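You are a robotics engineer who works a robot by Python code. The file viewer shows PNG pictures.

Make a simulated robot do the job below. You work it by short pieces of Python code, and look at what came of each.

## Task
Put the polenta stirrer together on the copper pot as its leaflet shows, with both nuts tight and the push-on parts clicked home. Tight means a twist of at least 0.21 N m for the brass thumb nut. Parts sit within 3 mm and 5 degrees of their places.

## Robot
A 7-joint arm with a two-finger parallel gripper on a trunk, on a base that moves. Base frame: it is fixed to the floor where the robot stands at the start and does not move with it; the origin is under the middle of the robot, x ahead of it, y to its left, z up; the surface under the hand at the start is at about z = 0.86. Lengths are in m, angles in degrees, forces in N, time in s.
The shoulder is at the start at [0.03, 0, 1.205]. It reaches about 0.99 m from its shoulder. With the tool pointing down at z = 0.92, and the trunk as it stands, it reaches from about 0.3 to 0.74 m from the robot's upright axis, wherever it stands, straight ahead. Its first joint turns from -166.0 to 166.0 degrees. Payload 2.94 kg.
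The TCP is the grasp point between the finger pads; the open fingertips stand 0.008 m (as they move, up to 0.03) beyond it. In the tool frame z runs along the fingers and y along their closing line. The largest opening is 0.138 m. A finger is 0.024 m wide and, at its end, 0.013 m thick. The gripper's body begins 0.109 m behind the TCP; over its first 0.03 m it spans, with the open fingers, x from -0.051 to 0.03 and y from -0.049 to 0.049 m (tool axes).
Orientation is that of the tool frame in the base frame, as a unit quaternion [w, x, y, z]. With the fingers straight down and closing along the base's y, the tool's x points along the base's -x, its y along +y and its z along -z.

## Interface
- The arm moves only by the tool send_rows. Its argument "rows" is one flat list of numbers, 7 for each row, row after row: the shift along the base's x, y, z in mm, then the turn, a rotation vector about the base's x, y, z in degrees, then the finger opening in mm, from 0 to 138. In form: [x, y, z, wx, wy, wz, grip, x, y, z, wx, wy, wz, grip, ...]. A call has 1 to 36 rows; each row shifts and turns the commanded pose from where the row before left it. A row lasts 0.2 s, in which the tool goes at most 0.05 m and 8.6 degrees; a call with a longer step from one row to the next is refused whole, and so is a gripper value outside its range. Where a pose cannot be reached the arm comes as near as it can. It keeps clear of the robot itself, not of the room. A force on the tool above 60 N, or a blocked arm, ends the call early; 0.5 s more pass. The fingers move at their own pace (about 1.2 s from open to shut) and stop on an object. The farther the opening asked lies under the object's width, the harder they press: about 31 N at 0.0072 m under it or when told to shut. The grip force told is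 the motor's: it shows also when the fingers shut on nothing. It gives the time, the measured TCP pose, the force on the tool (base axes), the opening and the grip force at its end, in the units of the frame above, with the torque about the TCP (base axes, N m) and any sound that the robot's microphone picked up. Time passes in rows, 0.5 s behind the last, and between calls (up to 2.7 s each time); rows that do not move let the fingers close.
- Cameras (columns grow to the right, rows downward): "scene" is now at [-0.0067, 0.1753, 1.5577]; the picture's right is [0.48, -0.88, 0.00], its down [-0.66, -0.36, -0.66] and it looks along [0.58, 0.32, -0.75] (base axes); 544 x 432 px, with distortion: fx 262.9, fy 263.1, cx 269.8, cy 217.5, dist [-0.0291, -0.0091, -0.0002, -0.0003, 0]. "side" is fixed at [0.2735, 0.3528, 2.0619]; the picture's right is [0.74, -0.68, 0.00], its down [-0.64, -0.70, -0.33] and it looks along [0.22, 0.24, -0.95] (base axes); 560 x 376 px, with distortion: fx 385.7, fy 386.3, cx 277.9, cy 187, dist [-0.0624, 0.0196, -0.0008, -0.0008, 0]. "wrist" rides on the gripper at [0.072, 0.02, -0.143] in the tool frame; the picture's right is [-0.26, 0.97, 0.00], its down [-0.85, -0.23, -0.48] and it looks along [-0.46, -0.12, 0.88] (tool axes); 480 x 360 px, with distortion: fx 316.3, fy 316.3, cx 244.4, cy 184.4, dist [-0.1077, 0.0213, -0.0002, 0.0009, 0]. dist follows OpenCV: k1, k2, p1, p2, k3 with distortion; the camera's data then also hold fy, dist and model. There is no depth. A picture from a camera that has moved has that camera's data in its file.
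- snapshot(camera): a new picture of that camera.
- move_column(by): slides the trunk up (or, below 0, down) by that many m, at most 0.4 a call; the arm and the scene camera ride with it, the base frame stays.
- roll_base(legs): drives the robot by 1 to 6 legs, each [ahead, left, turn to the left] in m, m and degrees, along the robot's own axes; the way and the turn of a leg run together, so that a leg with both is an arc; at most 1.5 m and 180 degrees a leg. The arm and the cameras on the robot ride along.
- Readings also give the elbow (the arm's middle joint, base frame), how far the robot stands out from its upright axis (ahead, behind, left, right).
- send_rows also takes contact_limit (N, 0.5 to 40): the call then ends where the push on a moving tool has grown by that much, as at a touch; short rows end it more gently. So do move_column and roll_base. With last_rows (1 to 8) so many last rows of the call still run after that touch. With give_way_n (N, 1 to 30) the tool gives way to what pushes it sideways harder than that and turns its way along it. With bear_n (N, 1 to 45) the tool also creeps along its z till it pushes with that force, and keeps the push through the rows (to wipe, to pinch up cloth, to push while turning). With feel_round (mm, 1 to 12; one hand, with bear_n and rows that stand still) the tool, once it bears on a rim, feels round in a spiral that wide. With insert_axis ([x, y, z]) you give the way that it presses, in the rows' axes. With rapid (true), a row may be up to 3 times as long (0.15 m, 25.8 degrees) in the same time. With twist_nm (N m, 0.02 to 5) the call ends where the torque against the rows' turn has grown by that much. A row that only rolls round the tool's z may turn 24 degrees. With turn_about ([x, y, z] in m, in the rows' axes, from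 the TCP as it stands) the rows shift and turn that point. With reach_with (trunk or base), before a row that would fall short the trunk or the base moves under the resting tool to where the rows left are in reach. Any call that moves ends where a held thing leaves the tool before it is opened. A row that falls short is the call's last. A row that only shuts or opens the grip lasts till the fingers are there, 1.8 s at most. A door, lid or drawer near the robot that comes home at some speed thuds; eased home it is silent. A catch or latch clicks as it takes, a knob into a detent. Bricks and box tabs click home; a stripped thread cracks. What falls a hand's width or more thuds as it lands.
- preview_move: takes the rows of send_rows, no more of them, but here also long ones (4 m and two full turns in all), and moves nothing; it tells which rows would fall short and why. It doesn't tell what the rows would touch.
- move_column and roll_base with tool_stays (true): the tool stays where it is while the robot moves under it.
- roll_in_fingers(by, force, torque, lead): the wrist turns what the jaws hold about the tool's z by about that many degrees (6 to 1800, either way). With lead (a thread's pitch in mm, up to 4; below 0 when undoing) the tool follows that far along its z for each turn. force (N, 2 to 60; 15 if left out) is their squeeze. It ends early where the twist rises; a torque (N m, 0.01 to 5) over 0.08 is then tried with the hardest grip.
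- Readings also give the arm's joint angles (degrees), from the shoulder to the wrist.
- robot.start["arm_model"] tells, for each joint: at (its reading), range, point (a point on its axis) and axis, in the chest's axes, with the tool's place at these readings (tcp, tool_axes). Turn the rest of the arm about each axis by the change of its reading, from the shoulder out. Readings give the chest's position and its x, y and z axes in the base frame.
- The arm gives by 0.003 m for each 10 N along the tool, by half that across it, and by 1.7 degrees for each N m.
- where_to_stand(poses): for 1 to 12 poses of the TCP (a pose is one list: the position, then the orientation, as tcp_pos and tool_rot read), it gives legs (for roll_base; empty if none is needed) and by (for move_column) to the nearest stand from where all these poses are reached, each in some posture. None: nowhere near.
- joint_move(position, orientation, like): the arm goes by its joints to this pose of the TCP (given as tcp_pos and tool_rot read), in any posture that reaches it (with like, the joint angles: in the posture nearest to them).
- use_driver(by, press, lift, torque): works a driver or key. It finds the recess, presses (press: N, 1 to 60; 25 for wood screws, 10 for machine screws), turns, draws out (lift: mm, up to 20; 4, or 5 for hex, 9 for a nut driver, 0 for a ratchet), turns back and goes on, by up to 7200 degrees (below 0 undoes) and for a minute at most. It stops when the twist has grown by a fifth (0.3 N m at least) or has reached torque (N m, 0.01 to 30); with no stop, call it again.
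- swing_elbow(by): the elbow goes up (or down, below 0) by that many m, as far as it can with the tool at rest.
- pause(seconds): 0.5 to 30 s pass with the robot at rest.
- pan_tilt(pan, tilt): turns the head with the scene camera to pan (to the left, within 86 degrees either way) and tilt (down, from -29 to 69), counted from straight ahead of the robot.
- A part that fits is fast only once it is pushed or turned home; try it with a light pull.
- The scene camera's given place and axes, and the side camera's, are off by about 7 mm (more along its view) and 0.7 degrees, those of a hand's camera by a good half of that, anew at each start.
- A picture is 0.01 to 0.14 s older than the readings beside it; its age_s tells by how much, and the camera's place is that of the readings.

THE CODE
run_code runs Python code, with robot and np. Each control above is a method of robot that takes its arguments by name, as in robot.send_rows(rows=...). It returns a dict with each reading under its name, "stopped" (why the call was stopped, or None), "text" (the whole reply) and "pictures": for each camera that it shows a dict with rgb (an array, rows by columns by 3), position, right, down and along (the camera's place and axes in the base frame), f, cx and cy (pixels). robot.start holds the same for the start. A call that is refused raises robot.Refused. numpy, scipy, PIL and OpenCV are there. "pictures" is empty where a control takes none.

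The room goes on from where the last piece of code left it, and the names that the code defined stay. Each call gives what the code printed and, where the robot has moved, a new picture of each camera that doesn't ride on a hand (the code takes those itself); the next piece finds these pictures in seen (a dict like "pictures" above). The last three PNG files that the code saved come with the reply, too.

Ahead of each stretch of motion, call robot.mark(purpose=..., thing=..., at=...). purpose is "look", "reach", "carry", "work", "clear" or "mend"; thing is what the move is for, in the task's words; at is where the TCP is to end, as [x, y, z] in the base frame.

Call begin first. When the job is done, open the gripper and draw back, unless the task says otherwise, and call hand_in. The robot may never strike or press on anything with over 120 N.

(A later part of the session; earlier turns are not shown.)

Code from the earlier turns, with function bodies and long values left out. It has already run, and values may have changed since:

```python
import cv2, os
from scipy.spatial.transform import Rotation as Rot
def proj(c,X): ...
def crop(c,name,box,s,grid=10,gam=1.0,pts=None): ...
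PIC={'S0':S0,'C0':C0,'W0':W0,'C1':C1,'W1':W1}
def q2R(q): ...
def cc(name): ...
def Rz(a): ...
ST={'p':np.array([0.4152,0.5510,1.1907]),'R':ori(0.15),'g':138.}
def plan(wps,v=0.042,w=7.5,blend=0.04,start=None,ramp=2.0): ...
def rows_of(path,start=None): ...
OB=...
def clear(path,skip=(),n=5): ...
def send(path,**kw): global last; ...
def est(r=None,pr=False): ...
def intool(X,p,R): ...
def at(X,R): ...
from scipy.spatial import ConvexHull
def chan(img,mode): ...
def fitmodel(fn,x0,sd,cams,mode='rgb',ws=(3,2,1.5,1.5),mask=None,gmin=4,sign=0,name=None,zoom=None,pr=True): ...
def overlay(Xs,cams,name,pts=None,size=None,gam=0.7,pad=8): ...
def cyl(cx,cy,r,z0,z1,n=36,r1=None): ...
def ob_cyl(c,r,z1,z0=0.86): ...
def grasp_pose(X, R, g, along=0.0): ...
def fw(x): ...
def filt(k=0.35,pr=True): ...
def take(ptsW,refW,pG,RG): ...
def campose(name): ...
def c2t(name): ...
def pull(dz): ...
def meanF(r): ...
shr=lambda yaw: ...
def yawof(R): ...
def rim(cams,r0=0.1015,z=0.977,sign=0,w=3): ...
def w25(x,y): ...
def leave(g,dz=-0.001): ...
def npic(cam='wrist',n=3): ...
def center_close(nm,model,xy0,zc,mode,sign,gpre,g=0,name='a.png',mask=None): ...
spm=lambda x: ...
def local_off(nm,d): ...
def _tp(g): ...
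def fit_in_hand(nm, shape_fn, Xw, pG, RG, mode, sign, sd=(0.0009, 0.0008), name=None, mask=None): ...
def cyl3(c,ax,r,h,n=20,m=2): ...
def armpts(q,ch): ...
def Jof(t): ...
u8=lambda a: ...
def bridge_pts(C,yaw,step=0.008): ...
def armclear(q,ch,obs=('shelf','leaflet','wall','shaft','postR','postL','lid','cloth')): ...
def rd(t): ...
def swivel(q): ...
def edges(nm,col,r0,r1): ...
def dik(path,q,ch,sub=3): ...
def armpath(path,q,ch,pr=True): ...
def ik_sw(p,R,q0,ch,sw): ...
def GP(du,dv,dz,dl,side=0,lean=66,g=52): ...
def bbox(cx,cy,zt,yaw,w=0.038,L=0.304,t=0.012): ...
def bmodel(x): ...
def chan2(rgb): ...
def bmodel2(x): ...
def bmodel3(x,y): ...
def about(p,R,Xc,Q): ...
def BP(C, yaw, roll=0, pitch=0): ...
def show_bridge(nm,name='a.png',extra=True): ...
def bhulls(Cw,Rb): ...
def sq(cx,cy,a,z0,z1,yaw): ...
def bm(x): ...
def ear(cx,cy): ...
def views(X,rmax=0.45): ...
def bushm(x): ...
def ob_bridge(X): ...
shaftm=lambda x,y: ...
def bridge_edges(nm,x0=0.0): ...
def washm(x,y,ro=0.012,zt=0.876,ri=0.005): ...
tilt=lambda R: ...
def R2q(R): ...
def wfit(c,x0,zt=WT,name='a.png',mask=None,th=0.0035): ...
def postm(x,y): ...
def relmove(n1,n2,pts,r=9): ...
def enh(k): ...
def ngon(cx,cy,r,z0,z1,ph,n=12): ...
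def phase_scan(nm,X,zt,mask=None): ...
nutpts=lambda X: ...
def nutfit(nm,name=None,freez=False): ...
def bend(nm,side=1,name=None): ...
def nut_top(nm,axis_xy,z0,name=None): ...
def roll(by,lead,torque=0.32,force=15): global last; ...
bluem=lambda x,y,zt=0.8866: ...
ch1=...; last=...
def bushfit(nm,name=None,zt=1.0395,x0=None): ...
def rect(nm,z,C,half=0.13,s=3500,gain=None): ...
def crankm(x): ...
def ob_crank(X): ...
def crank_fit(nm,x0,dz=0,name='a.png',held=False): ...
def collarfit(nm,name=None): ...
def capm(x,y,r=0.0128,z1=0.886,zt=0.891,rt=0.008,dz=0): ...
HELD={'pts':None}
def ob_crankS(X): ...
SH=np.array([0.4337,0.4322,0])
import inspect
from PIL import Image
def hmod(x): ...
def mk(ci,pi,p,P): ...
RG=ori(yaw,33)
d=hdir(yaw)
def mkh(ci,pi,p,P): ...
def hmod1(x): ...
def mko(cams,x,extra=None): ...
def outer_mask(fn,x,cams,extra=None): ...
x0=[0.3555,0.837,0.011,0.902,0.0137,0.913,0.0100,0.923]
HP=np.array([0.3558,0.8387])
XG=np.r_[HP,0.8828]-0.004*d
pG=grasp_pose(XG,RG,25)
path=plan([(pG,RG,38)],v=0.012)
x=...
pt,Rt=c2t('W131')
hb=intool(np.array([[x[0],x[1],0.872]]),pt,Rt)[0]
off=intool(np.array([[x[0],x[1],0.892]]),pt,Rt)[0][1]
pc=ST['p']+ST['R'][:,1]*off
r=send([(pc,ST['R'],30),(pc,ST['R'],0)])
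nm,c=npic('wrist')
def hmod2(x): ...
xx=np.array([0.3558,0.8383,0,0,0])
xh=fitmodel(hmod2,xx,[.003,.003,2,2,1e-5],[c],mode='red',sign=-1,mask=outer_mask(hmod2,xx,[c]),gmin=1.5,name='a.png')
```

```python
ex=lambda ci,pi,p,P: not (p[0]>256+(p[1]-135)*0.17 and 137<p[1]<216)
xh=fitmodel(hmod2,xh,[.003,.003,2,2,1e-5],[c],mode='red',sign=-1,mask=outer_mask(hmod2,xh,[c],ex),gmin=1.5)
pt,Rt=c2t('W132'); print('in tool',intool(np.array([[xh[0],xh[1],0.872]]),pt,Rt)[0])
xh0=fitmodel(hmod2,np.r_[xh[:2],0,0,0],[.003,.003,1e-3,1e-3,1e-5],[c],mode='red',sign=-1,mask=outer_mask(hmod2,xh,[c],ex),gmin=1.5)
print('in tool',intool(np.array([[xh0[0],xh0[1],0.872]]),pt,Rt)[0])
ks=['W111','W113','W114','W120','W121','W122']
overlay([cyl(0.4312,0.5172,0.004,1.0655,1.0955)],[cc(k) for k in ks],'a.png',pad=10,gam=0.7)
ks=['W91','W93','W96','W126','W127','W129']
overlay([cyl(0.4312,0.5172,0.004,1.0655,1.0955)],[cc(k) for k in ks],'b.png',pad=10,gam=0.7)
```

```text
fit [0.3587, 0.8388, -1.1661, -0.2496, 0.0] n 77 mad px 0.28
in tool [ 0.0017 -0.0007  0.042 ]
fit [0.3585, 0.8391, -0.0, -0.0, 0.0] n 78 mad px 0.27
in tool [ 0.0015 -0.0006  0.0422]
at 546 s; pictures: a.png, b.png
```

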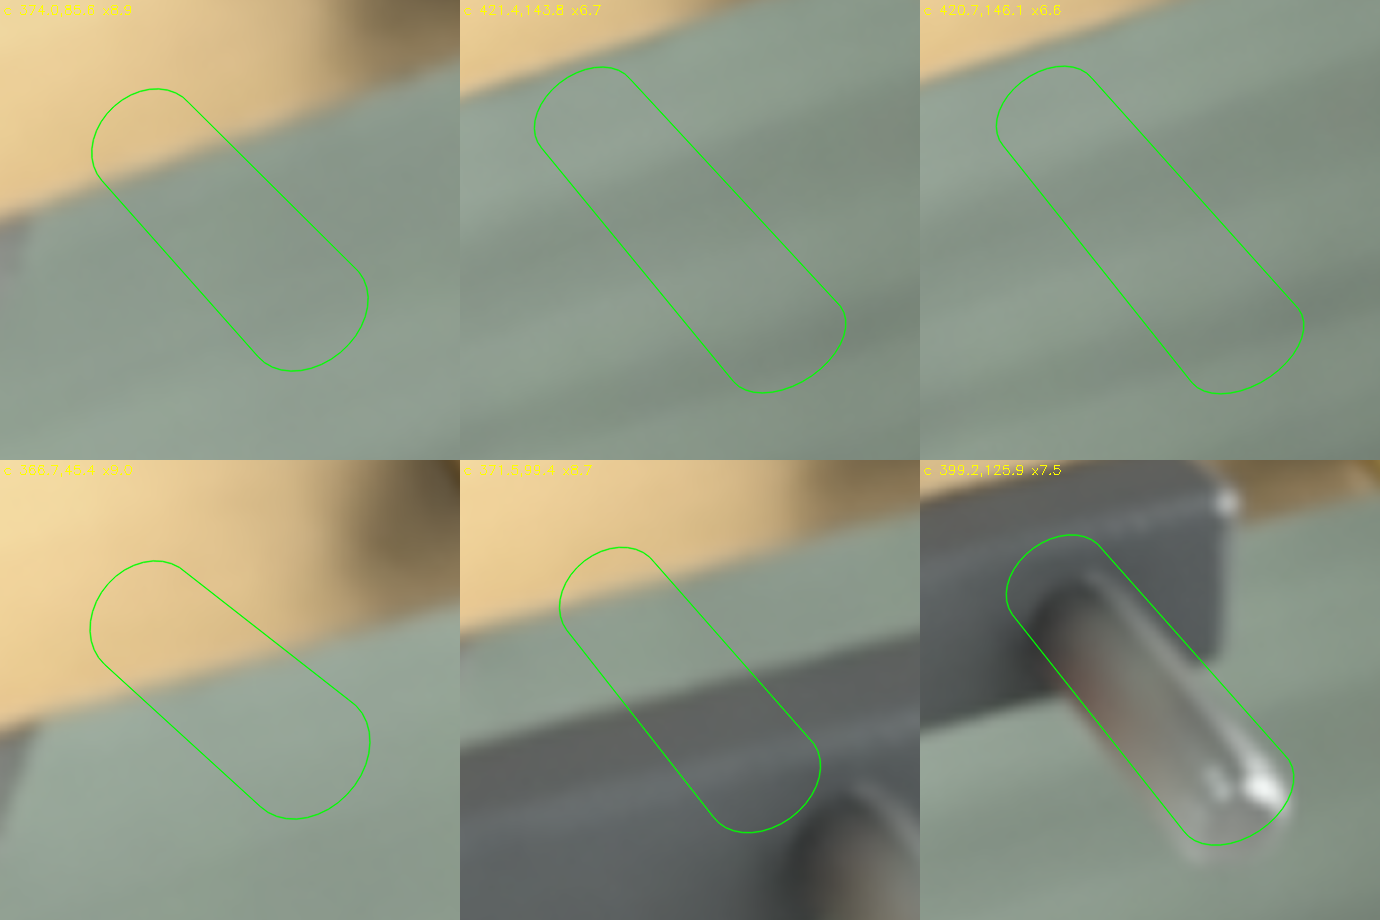

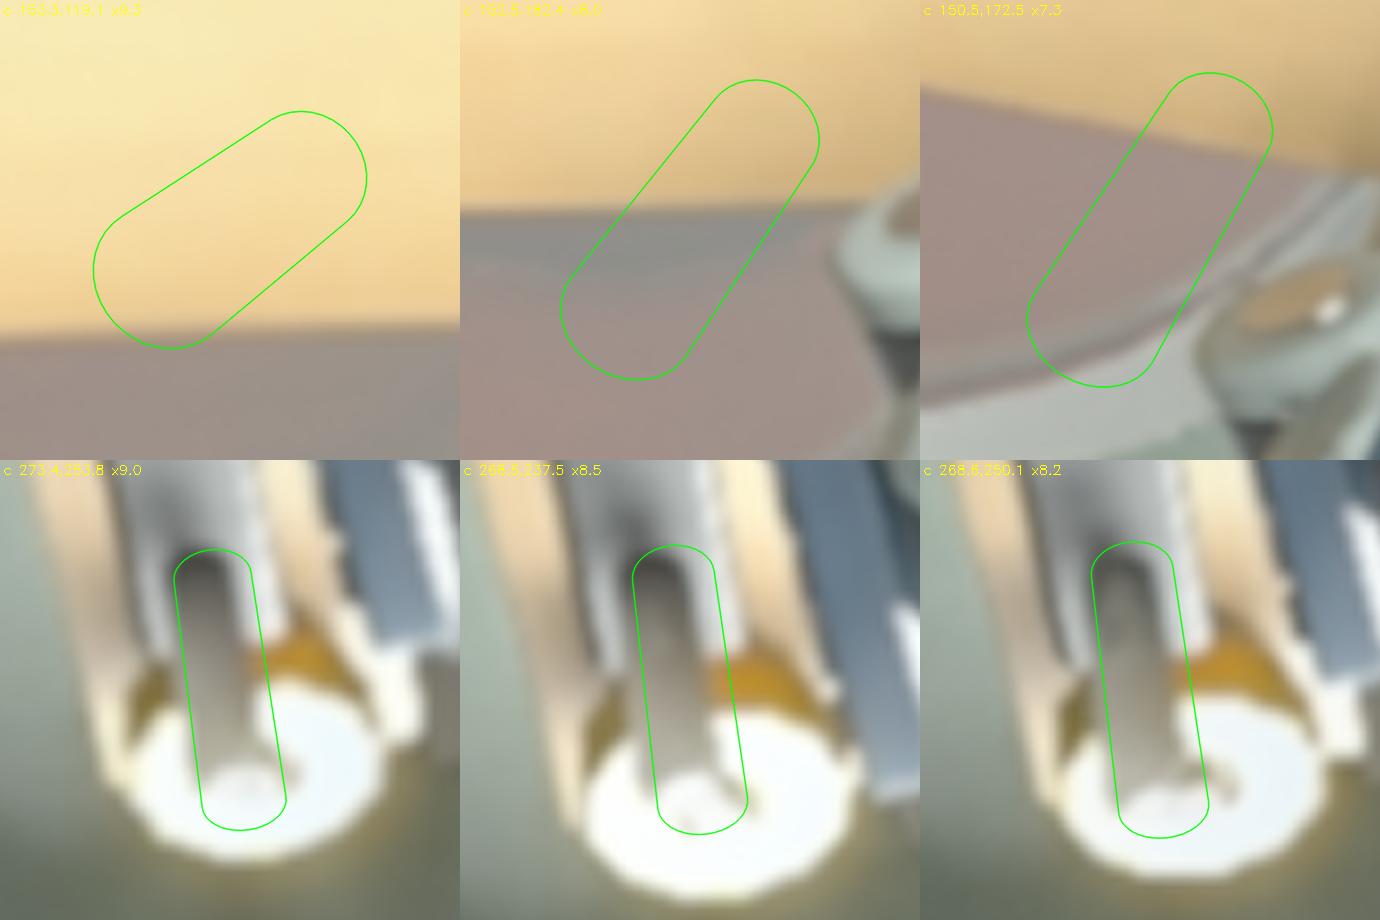

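```python
RH=q2R(last['tool_rot']); RH=ST['R']
ST['p']=np.array([0.3573,0.8181,0.9083])
ref=np.array([0.0018,-0.0003,0.0413])
Xb=ST['p']+RH@ref; print(Xb)
ptsW=np.vstack(hmod2([Xb[0],Xb[1],0,0,Xb[2]-0.872]))
take(ptsW,Xb[None],ST['p'],RH); print(HELD['ref'])
OBh=OB.pop('handle')
pinP=np.array([0.4318,0.5174])
OB['cpin']=ob_cyl(pinP,0.004,1.097,1.0655)
RP=Rz(-2)@RH
pH=at(np.r_[pinP,1.103],RP)
p0=ST['p']
wp2=[(p0+[0,-0.002,0.022],RH,0,0.012),(p0+[0.004,-0.055,0.085],RH,0,0.04),(np.array([0.380,0.705,1.135]),RH,0,0.06),(pH+[-0.006,0.035,0.02],RP,0,0.03),(pH,RP,0)]
path=plan(wp2,v=0.036)
print(len(path),clear(path[1:],n=9))
print(clear(path[:1],n=3))
armpath(path,last['joint angles'],ch1)
print(robot.preview_move(rows=rows_of(path))['text'])
print(np.round(np.array([p+R@HELD['ref'] for p,R,g in path]),4))
```

```text
[0.3559 0.839  0.8726]
[ 0.0018 -0.0003  0.0413]
15 [('crankS', 9.2, 'held', 13), ('cpin', 9.4, 'held', 13), ('sill', 26.9, 'held', 1), ('mat', 33.8, 'held', 0), ('wall', 38.7, 'held', 0), ('tray', 45.6, 'fing', 0), ('bcap', 51.7, 'fing', 13), ('bridge', 54.0, 'cam', 1), ('nutLs', 55.0, 'held', 13)]
[('mat', 9.6, 'held', 0), ('wall', 28.1, 'held', 0), ('sill', 34.3, 'body', 0)]
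  arm [(('wjoint', 'postL'), 92.7, 0), (('fore', 'postL'), 119.6, 0), (('wjoint', 'sill'), 153.2, 0), (('wjoint', 'lid'), 160.7, 0)] maxerr 0.0 q [  21.   20.   14.  104.   30.   66. -116.] sw -5
every row is in reach
[[0.3559 0.8381 0.8816]
 [0.3566 0.8276 0.9058]
 [0.3584 0.8046 0.9333]
 [0.361  0.7844 0.9629]
 [0.3648 0.7686 0.995 ]
 [0.3692 0.7551 1.028 ]
 [0.3738 0.7405 1.0604]
 [0.3805 0.7176 1.0871]
 [0.3892 0.6868 1.1032]
 [0.3985 0.6527 1.1093]
 [0.4079 0.6183 1.114 ]
 [0.4172 0.5838 1.1187]
 [0.426  0.5492 1.1184]
 [0.4305 0.5251 1.1074]
 [0.4318 0.5174 1.103 ]]
at 546 s; pictures: scene, side
```

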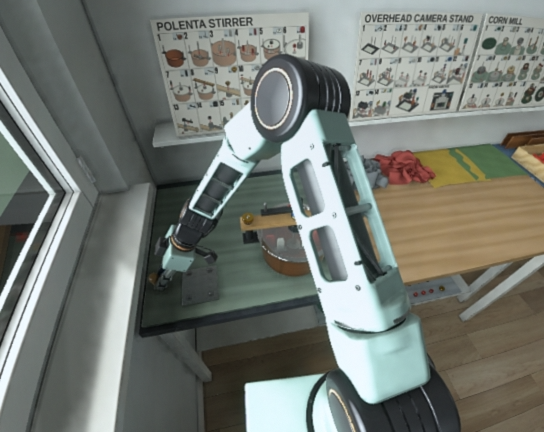

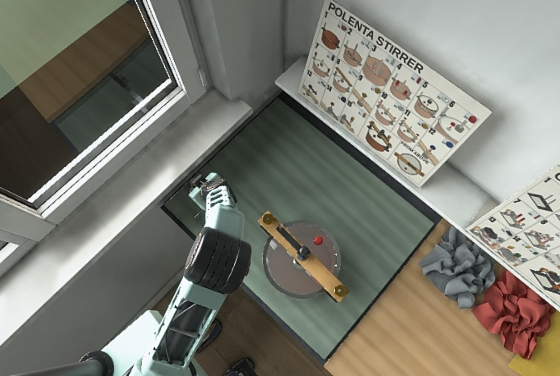

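```python
robot.mark(purpose='carry',thing='wooden handle',at=np.round(at(np.r_[pinP,1.0655],RP),4).tolist())
r=send(path)
filt(0.4)
nm,c=npic('wrist'); print(nm)
pt,Rt=c2t(nm); hbW=pt+Rt@HELD['ref']; print('handle bottom',hbW)
crop(c,'b.png',(0,0,480,360),2,grid=40,gam=0.7)
overlay([cyl(pinP[0],pinP[1],0.004,1.0655,1.0955),cyl(hbW[0],hbW[1],0.011,hbW[2],hbW[2]+0.03)],[c],'a.png',pad=14,size=900,gam=0.7)
```

```text
t 549.0 tcp [0.4308, 0.4975, 1.139] err [-1.7  1.   0.3] [-0.18  0.01 -0.19] F [0.7, 0.2, 1.1] M [0.01, 0.01, 0.01] w 0.0221 30.9 J [19.4, 20.0, 12.5, 103.9, 30.7, 66.4, -115.6] stop None
    ["joints allow a turn about the tool's z of: [300.0, -60.0]"]
  est [0.4311 0.4974 1.1385] vs cmd [-1.4  0.9 -0.2] [-0.14  0.05 -0.21] cam-tcp [ 0.6 -0.2 -1. ]
W133
handle bottom [0.4308 0.5182 1.1024]
at 549 s; pictures: scene, side, b.png, a.png
```

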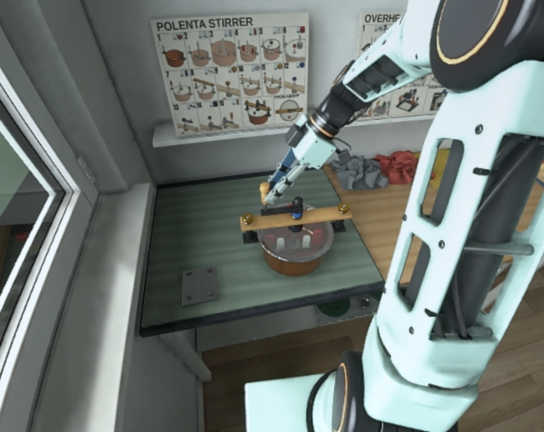

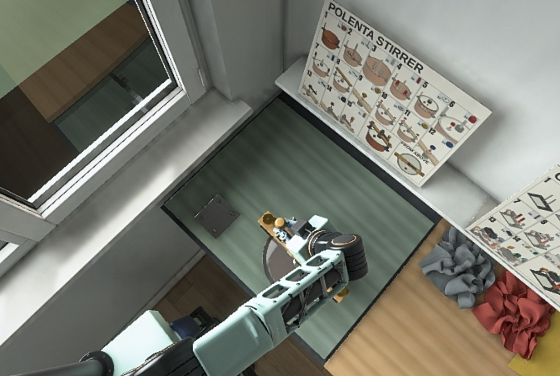

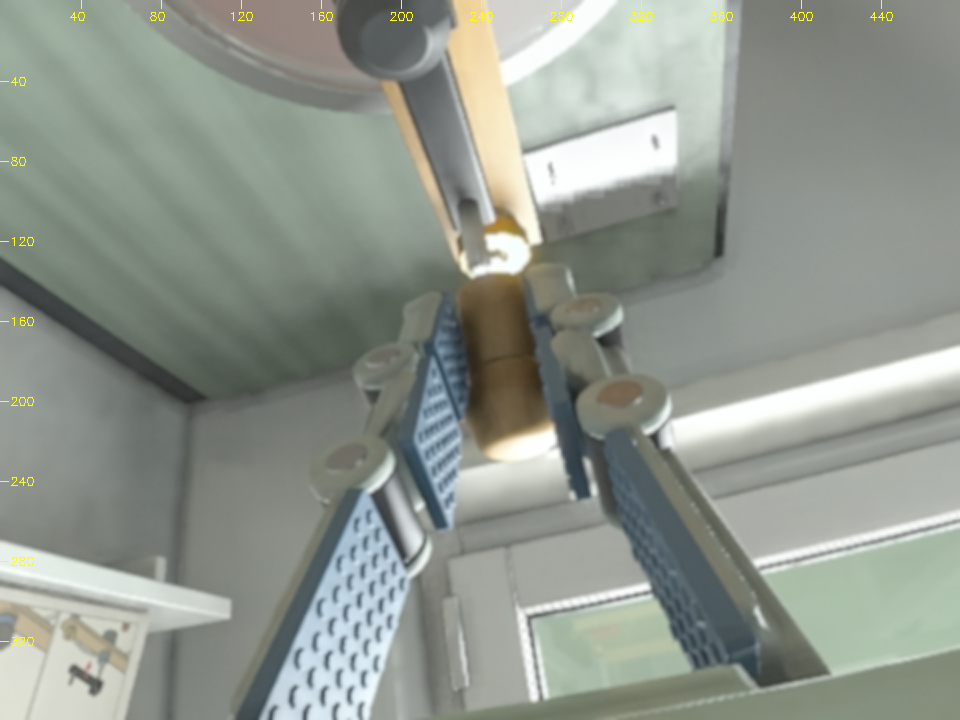

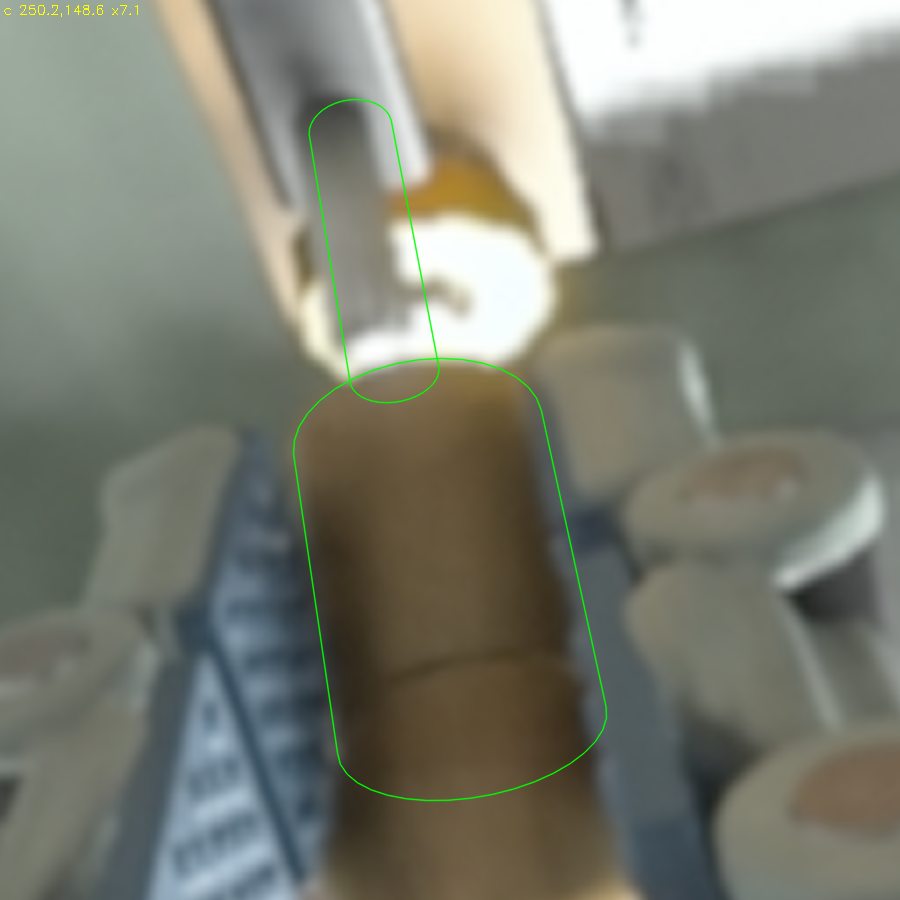

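```python
c=cc('W133')
def pinm(x): return [cyl(x[0],x[1],x[2],1.0655,1.0955)]
xp=fitmodel(pinm,[0.4331,0.5174,0.0037],[.002,1e-5,.0004],[c],mode='gray',sign=1,mask=lambda ci,pi,p,P:1.068<P[2]<1.088,gmin=3,name='a.png')
xx=np.array([hbW[0],hbW[1],0,0,hbW[2]-0.872])
ex=lambda ci,pi,p,P: not (p[0]>256+(p[1]-135)*0.17 and 137<p[1]<216) and p[1]>143
xh=fitmodel(hmod2,xx,[.003,1e-5,1,1,.002],[c],mode='red',sign=-1,mask=outer_mask(hmod2,xx,[c],ex),gmin=1.5,name='b.png')
nmC,cC=npic('scene',6); print(nmC)
Xs=[cyl(0.4331,0.5174,0.004,1.0655,1.0955)]+hmod2(xx)+[cyl(SH[0]+0.001,SH[1],0.012,1.079,1.097)]
q=proj(cC,np.array([[0.433,0.49,1.09]]))[0]; print(q)
overlay(Xs,[cC],'c.png',pad=12,size=1000,gam=0.8)
```

```text
fit [0.4333, 0.5174, 0.0037] n 20 mad px 0.19
fit [0.4308, 0.5182, 1.335, -0.1013, 0.2311] n 50 mad px 0.3
C134
[275.6219 202.474 ]
at 549 s; pictures: a.png, b.png, c.png
```

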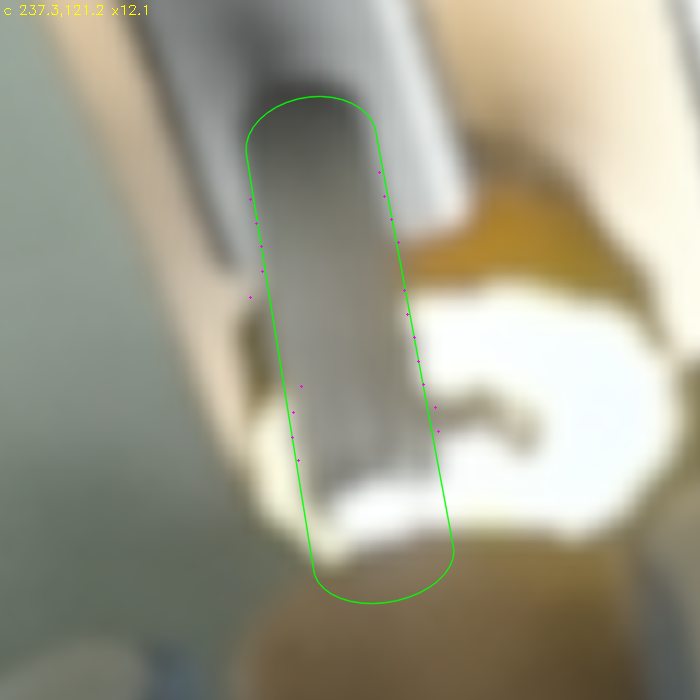

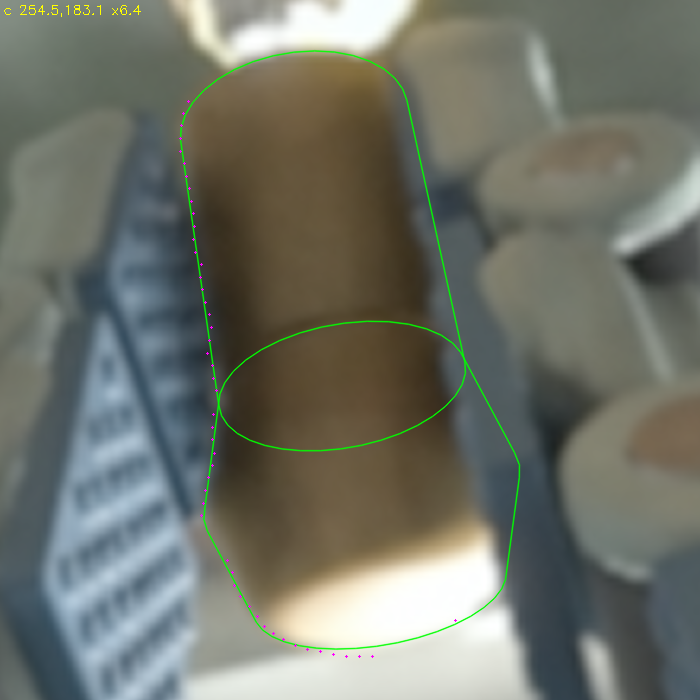

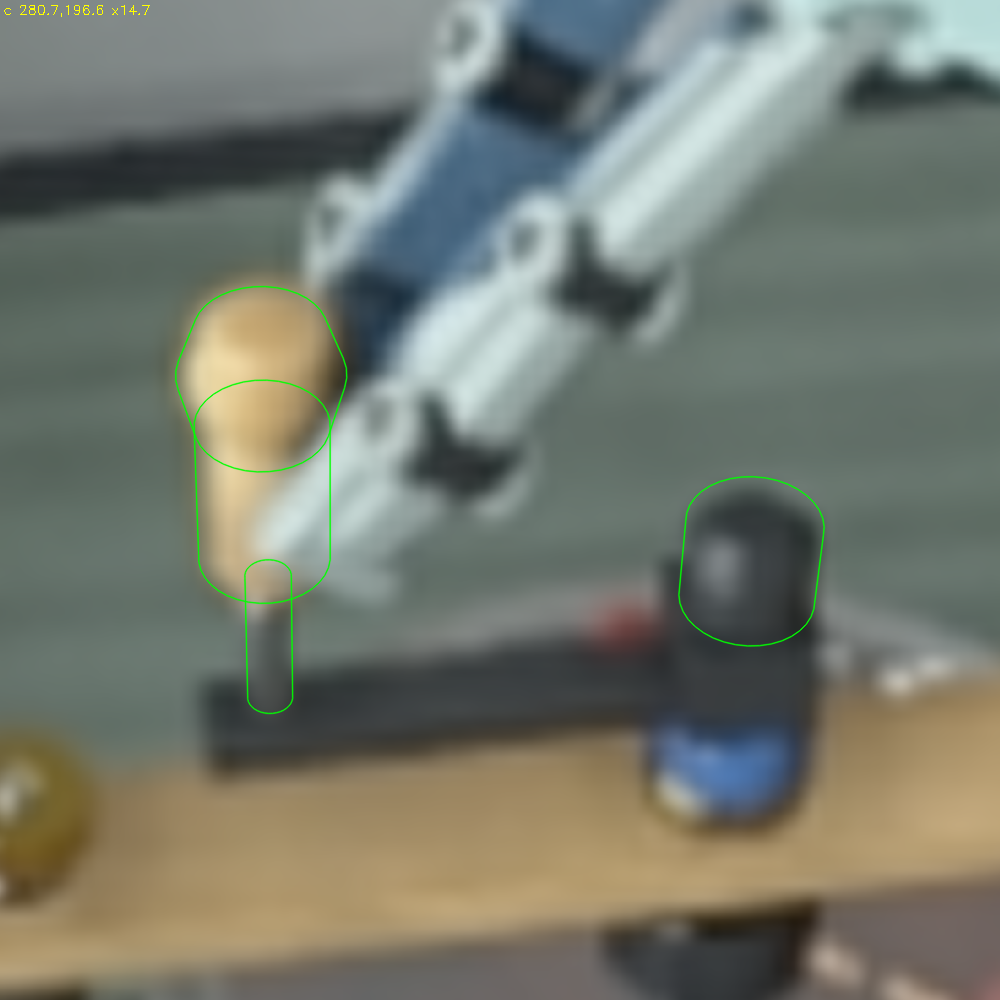

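```python
ex=lambda ci,pi,p,P: (p[0]<262 and p[1]<202) or p[1]<186
for mode in('red','yellow'):
    xs=fitmodel(hmod2,xx,[.002,.002,1e-3,1e-3,1e-5],[cC],mode=mode,sign=-1,mask=outer_mask(hmod2,xx,[cC],ex),gmin=1.5,name='a.png',ws=(1.5,1.5,1.2))
# lateral profiles across the pin and the knob
def prof(c,P0,z,ys,mode):
    im=chan(c['rgb'],mode)[...,0].astype(np.float32)
    P=np.stack([np.full(len(ys),P0),ys,np.full(len(ys),z)],1); q=proj(c,P).astype(np.float32)
    return cv2.remap(im,q[None,:,0],q[None,:,1],cv2.INTER_CUBIC)[0]
ys=np.arange(0.505,0.5301,0.0002)
for z in(1.080,1.082,1.084):
    pr=prof(cC,0.4333,z,ys,'gray'); bg=np.interp(ys,[ys[10],ys[-11]],[pr[:20].mean(),pr[-20:].mean()]); w=np.clip(bg-pr,0,None); w[w<0.3*w.max()]=0
    print(z,'pin y',(w*ys).sum()/w.sum(), np.round(pr[::8]))
ys=np.arange(0.498,0.5401,0.0002)
for z in(1.144,1.148,1.152):
    pr=prof(cC,0.4308,z,ys,'yellow'); 
    h=(pr[len(pr)//2-30:len(pr)//2+30].mean()+ (pr[:5].mean()+pr[-5:].mean())/2)/2
    i=np.where(pr>h)[0]; print(z,'knob y',(ys[i[0]]+ys[i[-1]])/2,ys[i[-1]]-ys[i[0]],np.round(pr[::14]))
```

```text
fit [0.4311, 0.5171, -0.0, 0.0, 0.2304] n 15 mad px 0.02
fit [0.4308, 0.517, -0.0, -0.0, 0.2304] n 14 mad px 0.08
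1.08 pin y 0.5163893914749698 [94. 93. 94. 94. 95. 83. 67. 62. 68. 79. 87. 90. 93. 94. 94. 94.]
1.082 pin y 0.515968147521757 [92. 92. 92. 93. 93. 80. 64. 60. 69. 84. 91. 92. 92. 92. 92. 92.]
1.084 pin y 0.5154394669121745 [89. 89. 89. 89. 89. 78. 64. 63. 77. 95. 98. 93. 90. 89. 90. 90.]
1.144 knob y 0.5189999999999977 0.023999999999997357 [-29. -18.   2.  31.  57.  77.  88.  92.  90.  87.  82.  61.  29.   4.  -3.  -4.]
1.148 knob y 0.5186999999999977 0.024199999999997335 [-34. -24.   0.  33.  61.  80.  89.  92.  90.  86.  79.  57.  25.   3.  -3.  -4.]
1.152 knob y 0.5184999999999977 0.02259999999999751 [-32. -27.  -7.  27.  59.  78.  87.  92.  92.  89.  76.  47.  16.  -0.  -4.  -4.]
at 549 s; pictures: a.png
```

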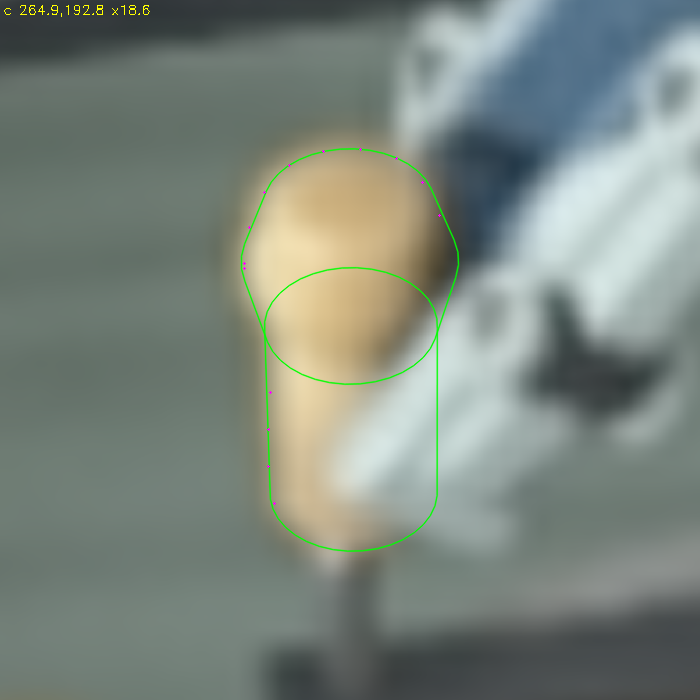

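```python
lat=np.array([0.0024,-0.0009,0])
dzs=np.cumsum([0.0015,0.002,0.002,0.0015,0.0015,0.0015,0.002,0.003,0.004,0.004,0.004,0.003,0.002,0.0015,0.0015,0.0015,0.0015,0.0015,0.0015,0.001]); print(dzs[-1])
path=[(ST['p']+lat*min(1,(i+1)/2)+[0,0,-z],ST['R'],0) for i,z in enumerate(dzs)]
r=send(path,contact_limit=8)
print(r['text'])
p,R=est(pr=True); print('handle bottom',p+R@HELD['ref'])
nm,c=npic('wrist'); print(nm)
crop(c,'b.png',(170,70,330,240),6,grid=20,gam=0.7);
```

```text
0.04200000000000001
t 551.5 tcp [0.434, 0.4945, 1.1281] err [-0.3 -1.5 31.5] [ 0.64 -0.04 -0.21] F [-0.4, -0.3, 2.6] M [0.08, 0.0, -0.04] w 0.0221 31.0 J [20.0, 21.7, 12.6, 104.1, 31.2, 65.2, -117.1] stop stopped in row 10: the force on the tool changed by as much as was asked; the commanded pose now lies on the row's line, as far along as the tool got
    ["joints allow a turn about the tool's z of: [300.0, -60.0]", "stopped in row 10: the force on the tool changed by as much as was asked; the commanded pose now lies on the row's line, as far along as the tool got"]
clock: 551.5
tcp_pos: [0.434, 0.4945, 1.1281]
tool_rot: [-0.2, 0.693, -0.661, -0.207]
force: [-0.4, -0.3, 2.6]
ft_torque: [0.08, 0.0, -0.04]
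grip_width: 0.0221
gripper_force: 31.0
joint angles: [20.0, 21.7, 12.6, 104.1, 31.2, 65.2, -117.1]
elbow: [0.1365, 0.3788, 1.5251]
joints allow a turn about the tool's z of: [300.0, -60.0]
trunk travel left (down, up): [-0.426, 0.028]
robot x, y, heading: [-0.0484, 0.4254, -0.3]
stands out: [0.539, 0.283, 0.283, 0.283]
chest position: [-0.0502, 0.4279, 1.2042]
chest axes: [[1.0, -0.007, 0.0002], [0.007, 1.0, 0.0], [-0.0002, 0.0, 1.0]]
head pan, tilt: [-6.1, 48.0]
stopped in row 10: the force on the tool changed by as much as was asked; the commanded pose now lies on the row's line, as far along as the tool got
  est [0.4342 0.4943 1.1274] vs cmd [ 0.2 -0.2 -0.7] [-0.02  0.02  0.03] cam-tcp [ 0.5 -0.3 -1.3]
handle bottom [0.4336 0.5156 1.092 ]
W135
at 551 s; pictures: scene, side, b.png
```

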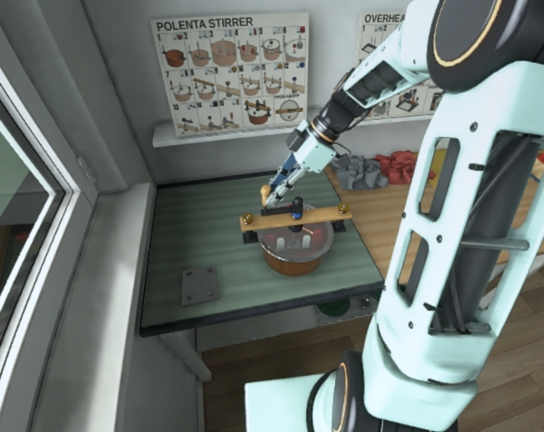

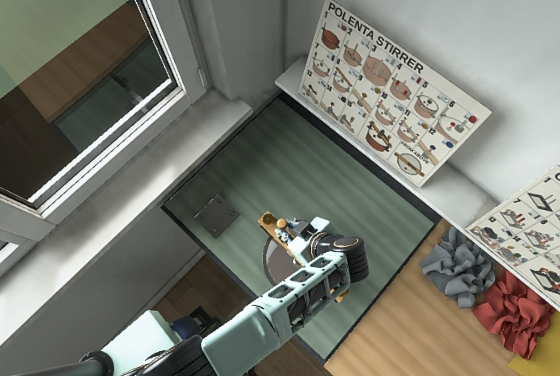

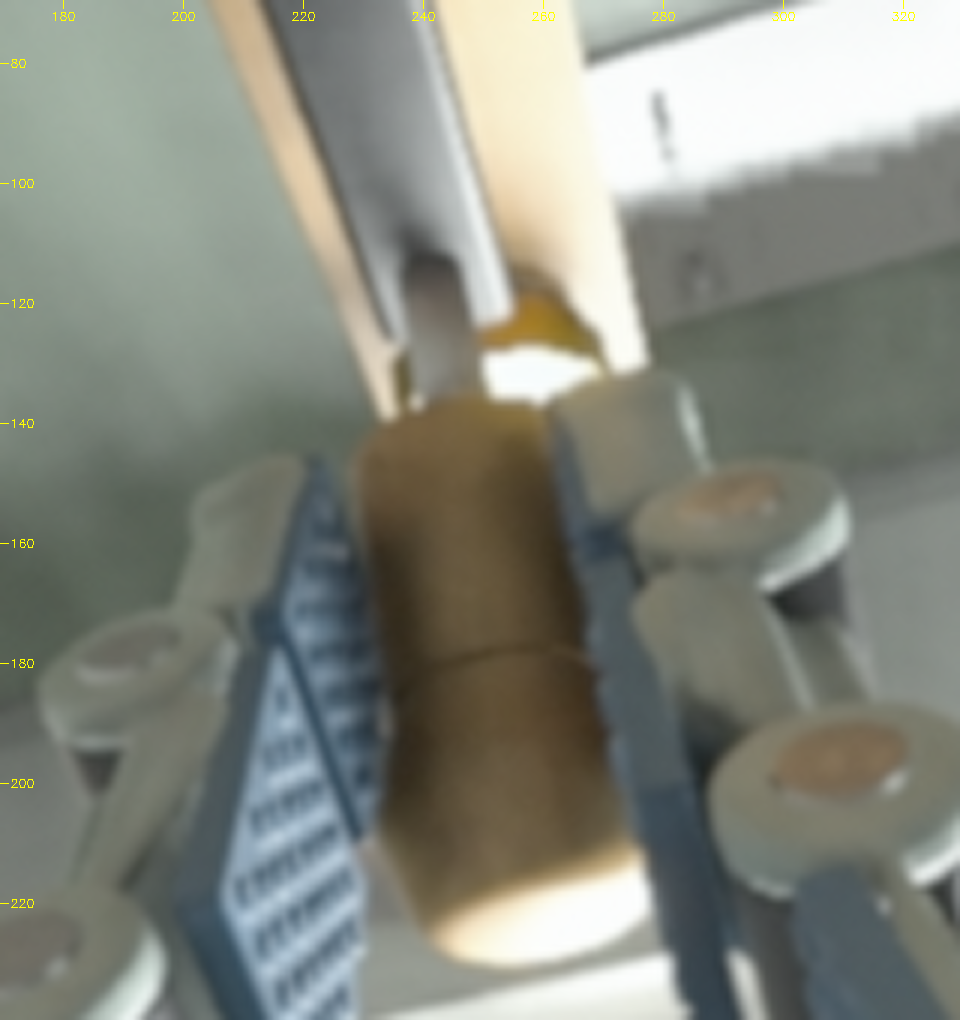

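```python
c=cc('W135'); pt,Rt=c2t('W135'); hbW=pt+Rt@HELD['ref']; print('handle bottom',hbW,'axis',Rt@HELD['up'])
xp2=fitmodel(pinm,[0.4335,0.5167,0.0037],[.002,1e-5,.0004],[c],mode='gray',sign=1,mask=lambda ci,pi,p,P:1.067<P[2]<1.084,gmin=3)
overlay([cyl(xp2[0],0.5167,0.004,1.0655,1.0925),cyl(hbW[0],hbW[1],0.011,hbW[2],hbW[2]+0.03)],[c],'a.png',pad=8,size=900,gam=0.7)
nmC,cC2=npic('scene',8); print(nmC)
xx=np.array([hbW[0],hbW[1],0,0,hbW[2]-0.872])
Xs=[cyl(0.4335,0.5167,0.004,1.0655,1.0925)]+hmod2(xx)+[cyl(SH[0]+0.001,SH[1],0.012,1.079,1.097)]
overlay(Xs,[cC2],'c.png',pad=12,size=1000,gam=0.8)
ex=lambda ci,pi,p,P: (p[0]<262 and p[1]<204) or p[1]<189
for mode in('red','yellow'):
    xs=fitmodel(hmod2,xx,[.002,.002,1e-3,1e-3,1e-5],[cC2],mode=mode,sign=-1,mask=outer_mask(hmod2,xx,[cC2],ex),gmin=1.5,ws=(1.5,1.5,1.2))
ys=np.arange(0.505,0.5301,0.0002)
for z in(1.076,1.078,1.080):
    pr=prof(cC2,0.4333,z,ys,'gray'); bg=np.interp(ys,[ys[10],ys[-11]],[pr[:20].mean(),pr[-20:].mean()]); w=np.clip(bg-pr,0,None); w[w<0.3*w.max()]=0
    print(z,'pin y',(w*ys).sum()/w.sum(), np.round(pr[::8]))
ys=np.arange(0.498,0.5401,0.0002)
for z in(1.134,1.138,1.142):
    pr=prof(cC2,0.4335,z,ys,'yellow'); 
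    h=(pr[len(pr)//2-30:len(pr)//2+30].mean()+ (pr[:5].mean()+pr[-5:].mean())/2)/2
    i=np.where(pr>h)[0]; print(z,'knob y',(ys[i[0]]+ys[i[-1]])/2,ys[i[-1]]-ys[i[0]])
a=crop(cC,None,(245,172,315,232),9,gam=0.8); b=crop(cC2,None,(245,172,315,232),9,gam=0.8)
Image.fromarray(np.hstack([a,b])).save('b.png')
```

```text
handle bottom [0.4338 0.5154 1.0913] axis [ 0.0003 -0.0095  1.    ]
fit [0.4328, 0.5167, 0.0037] n 16 mad px 0.16
C136
fit [0.4335, 0.5148, 0.0, -0.0, 0.2193] n 14 mad px 0.04
fit [0.4334, 0.5149, 0.0, -0.0, 0.2193] n 14 mad px 0.02
1.076 pin y 0.5169580073863798 [100. 100. 100. 100. 101.  83.  56.  43.  48.  63.  79.  89.  94.  96.  96.  96.]
1.078 pin y 0.5168500109347801 [ 99.  98.  98.  99. 101.  86.  64.  52.  56.  70.  83.  90.  93.  95.  95.  95.]
1.08 pin y 0.5166806465571332 [107. 104.  99.  98. 100.  91.  77.  69.  71.  83.  89.  91.  91.  93.  94.  95.]
1.134 knob y 0.516499999999998 0.024199999999997335
1.138 knob y 0.516099999999998 0.02379999999999738
1.142 knob y 0.515799999999998 0.021999999999997577
at 551 s; pictures: a.png, c.png, b.png
```

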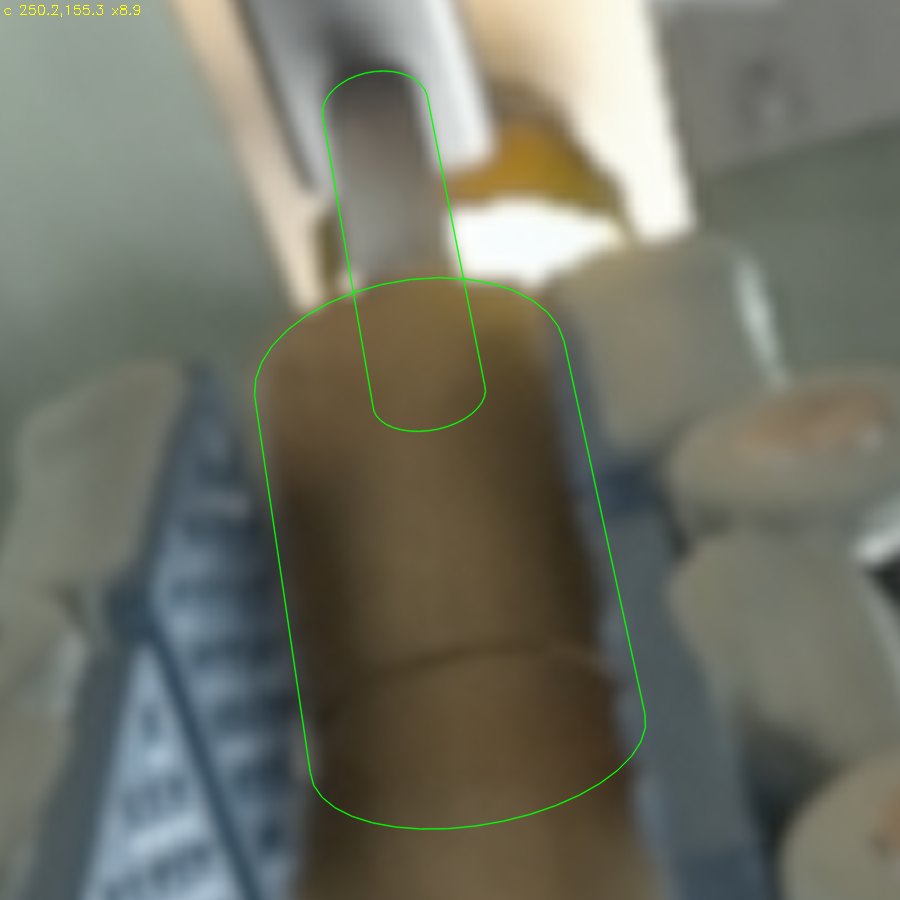

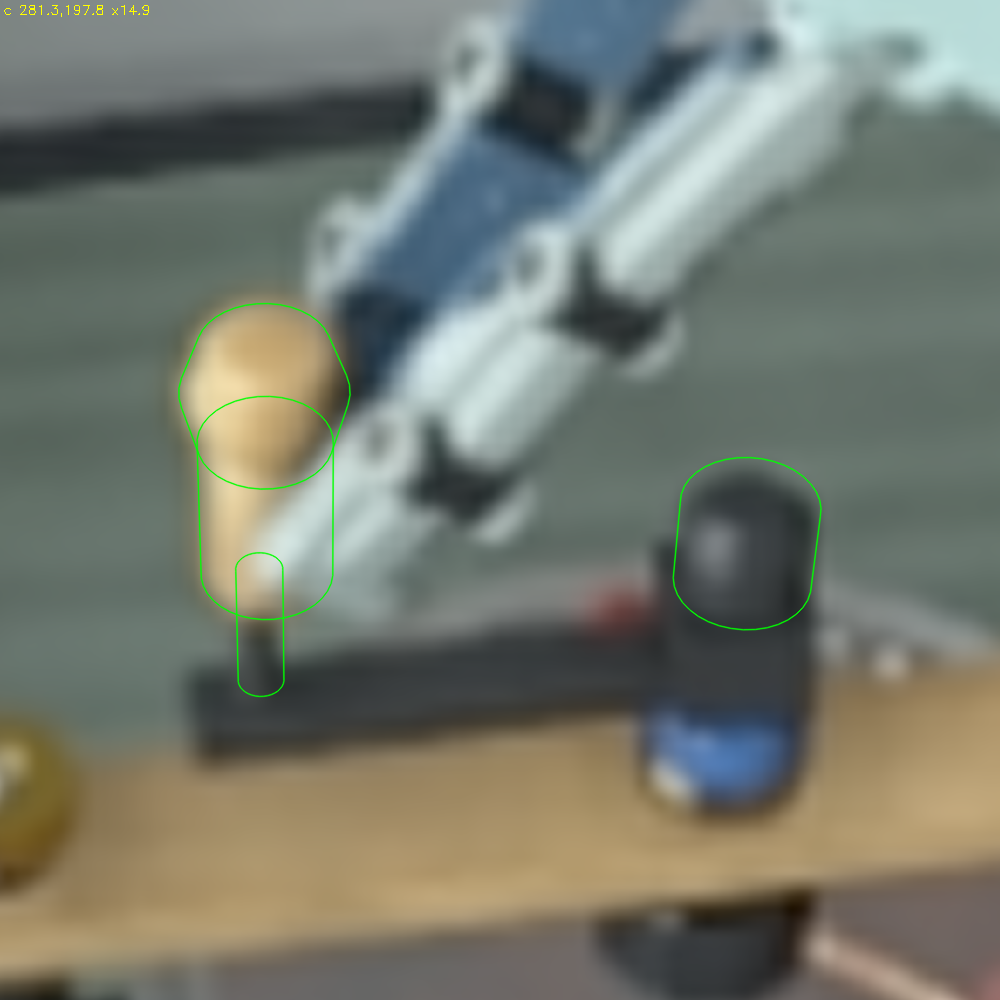

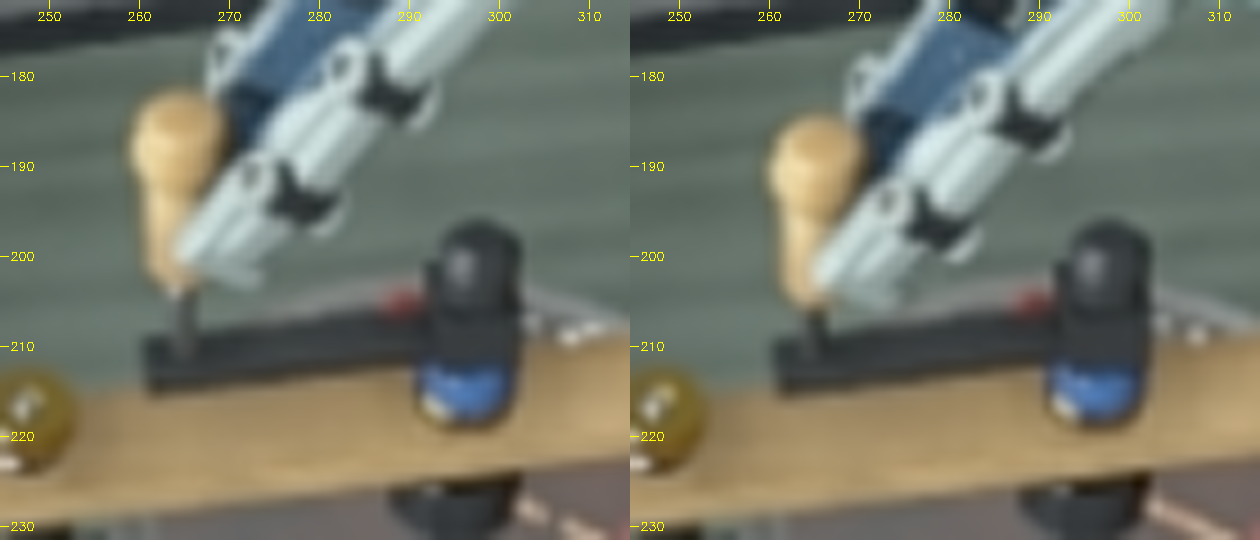

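```python
robot.mark(purpose='carry',thing='wooden handle',at=np.round(at(np.r_[0.4330,0.5170,1.0655],ST['R']),4).tolist())
Xb=ST['p']+ST['R']@HELD['ref']
R1=Rot.from_rotvec(np.radians([-0.45,0,0])).as_matrix()@ST['R']
path=[(at(Xb+[0,0,0.002],ST['R']),ST['R'],0),(at(Xb+[-0.0008,0.0015,0.003],R1),R1,0),(at(Xb+[-0.0008,0.0015,0.003],R1),R1,0)]
r=send(path)
def meas():
    p,R=est(pr=True); print('handle bottom',p+R@HELD['ref'])
    nm,c=npic('wrist'); pt,Rt=c2t(nm); hbW=pt+Rt@HELD['ref']; print(nm,'handle bottom',hbW,'axis',Rt@HELD['up'])
    xp2=fitmodel(pinm,[0.433,0.5169,0.0037],[.002,1e-5,.0004],[c],mode='gray',sign=1,mask=lambda ci,pi,p,P:1.067<P[2]<hbW[2]-0.008,gmin=3)
    overlay([cyl(xp2[0],0.5169,0.004,1.0655,1.0925),cyl(hbW[0],hbW[1],0.011,hbW[2],hbW[2]+0.03)],[c],'a.png',pad=8,size=900,gam=0.7)
    nmC,cC2=npic('scene',8); xx=np.array([hbW[0],hbW[1],0,0,hbW[2]-0.872])
    q0=proj(cC2,hbW[None])[0]; q1=proj(cC2,hbW[None]+[0,0,0.045])[0]
    ex=lambda ci,pi,p,P: (p[0]<q0[0]-3 and p[1]<q0[1]+1.5) or p[1]<q1[1]-1
    for mode in('red','yellow'):
        xs=fitmodel(hmod2,xx,[.002,.002,1e-3,1e-3,1e-5],[cC2],mode=mode,sign=-1,mask=outer_mask(hmod2,xx,[cC2],ex),gmin=1.5,ws=(1.5,1.5,1.2))
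    ys=np.arange(0.505,0.5301,0.0002)
    for z in(1.076,1.078,1.080):
        pr=prof(cC2,0.4333,z,ys,'gray'); bg=np.interp(ys,[ys[10],ys[-11]],[pr[:20].mean(),pr[-20:].mean()]); w=np.clip(bg-pr,0,None); w[w<0.3*w.max()]=0
        print(z,'pin y',round((w*ys).sum()/w.sum(),4))
meas()
```

```text
t 552.2 tcp [0.4334, 0.4971, 1.1283] err [ 0.2  0.8 -3. ] [-0.73  0.13  0.04] F [0.2, 0.2, -0.5] M [0.0, -0.04, 0.03] w 0.0221 30.5 J [19.2, 21.1, 12.5, 104.2, 30.4, 64.9, -115.8] stop None
    ["joints allow a turn about the tool's z of: [300.0, -60.0]"]
  est [0.4332 0.4972 1.1284] vs cmd [ 0.   0.9 -2.8] [-0.72  0.14  0.01] cam-tcp [-0.4  0.1  0.3]
handle bottom [0.4326 0.5177 1.0926]
W137 handle bottom [0.4325 0.5178 1.0928] axis [0.0022 0.0099 0.9999]
fit [0.4322, 0.5169, 0.0037] n 17 mad px 0.09
fit [0.4323, 0.5175, -0.0, -0.0, 0.2208] n 14 mad px 0.05
fit [0.432, 0.5174, -0.0, -0.0, 0.2208] n 13 mad px 0.1
1.076 pin y 0.5171
1.078 pin y 0.5167
1.08 pin y 0.5163
at 552 s; pictures: scene, side, a.png
```

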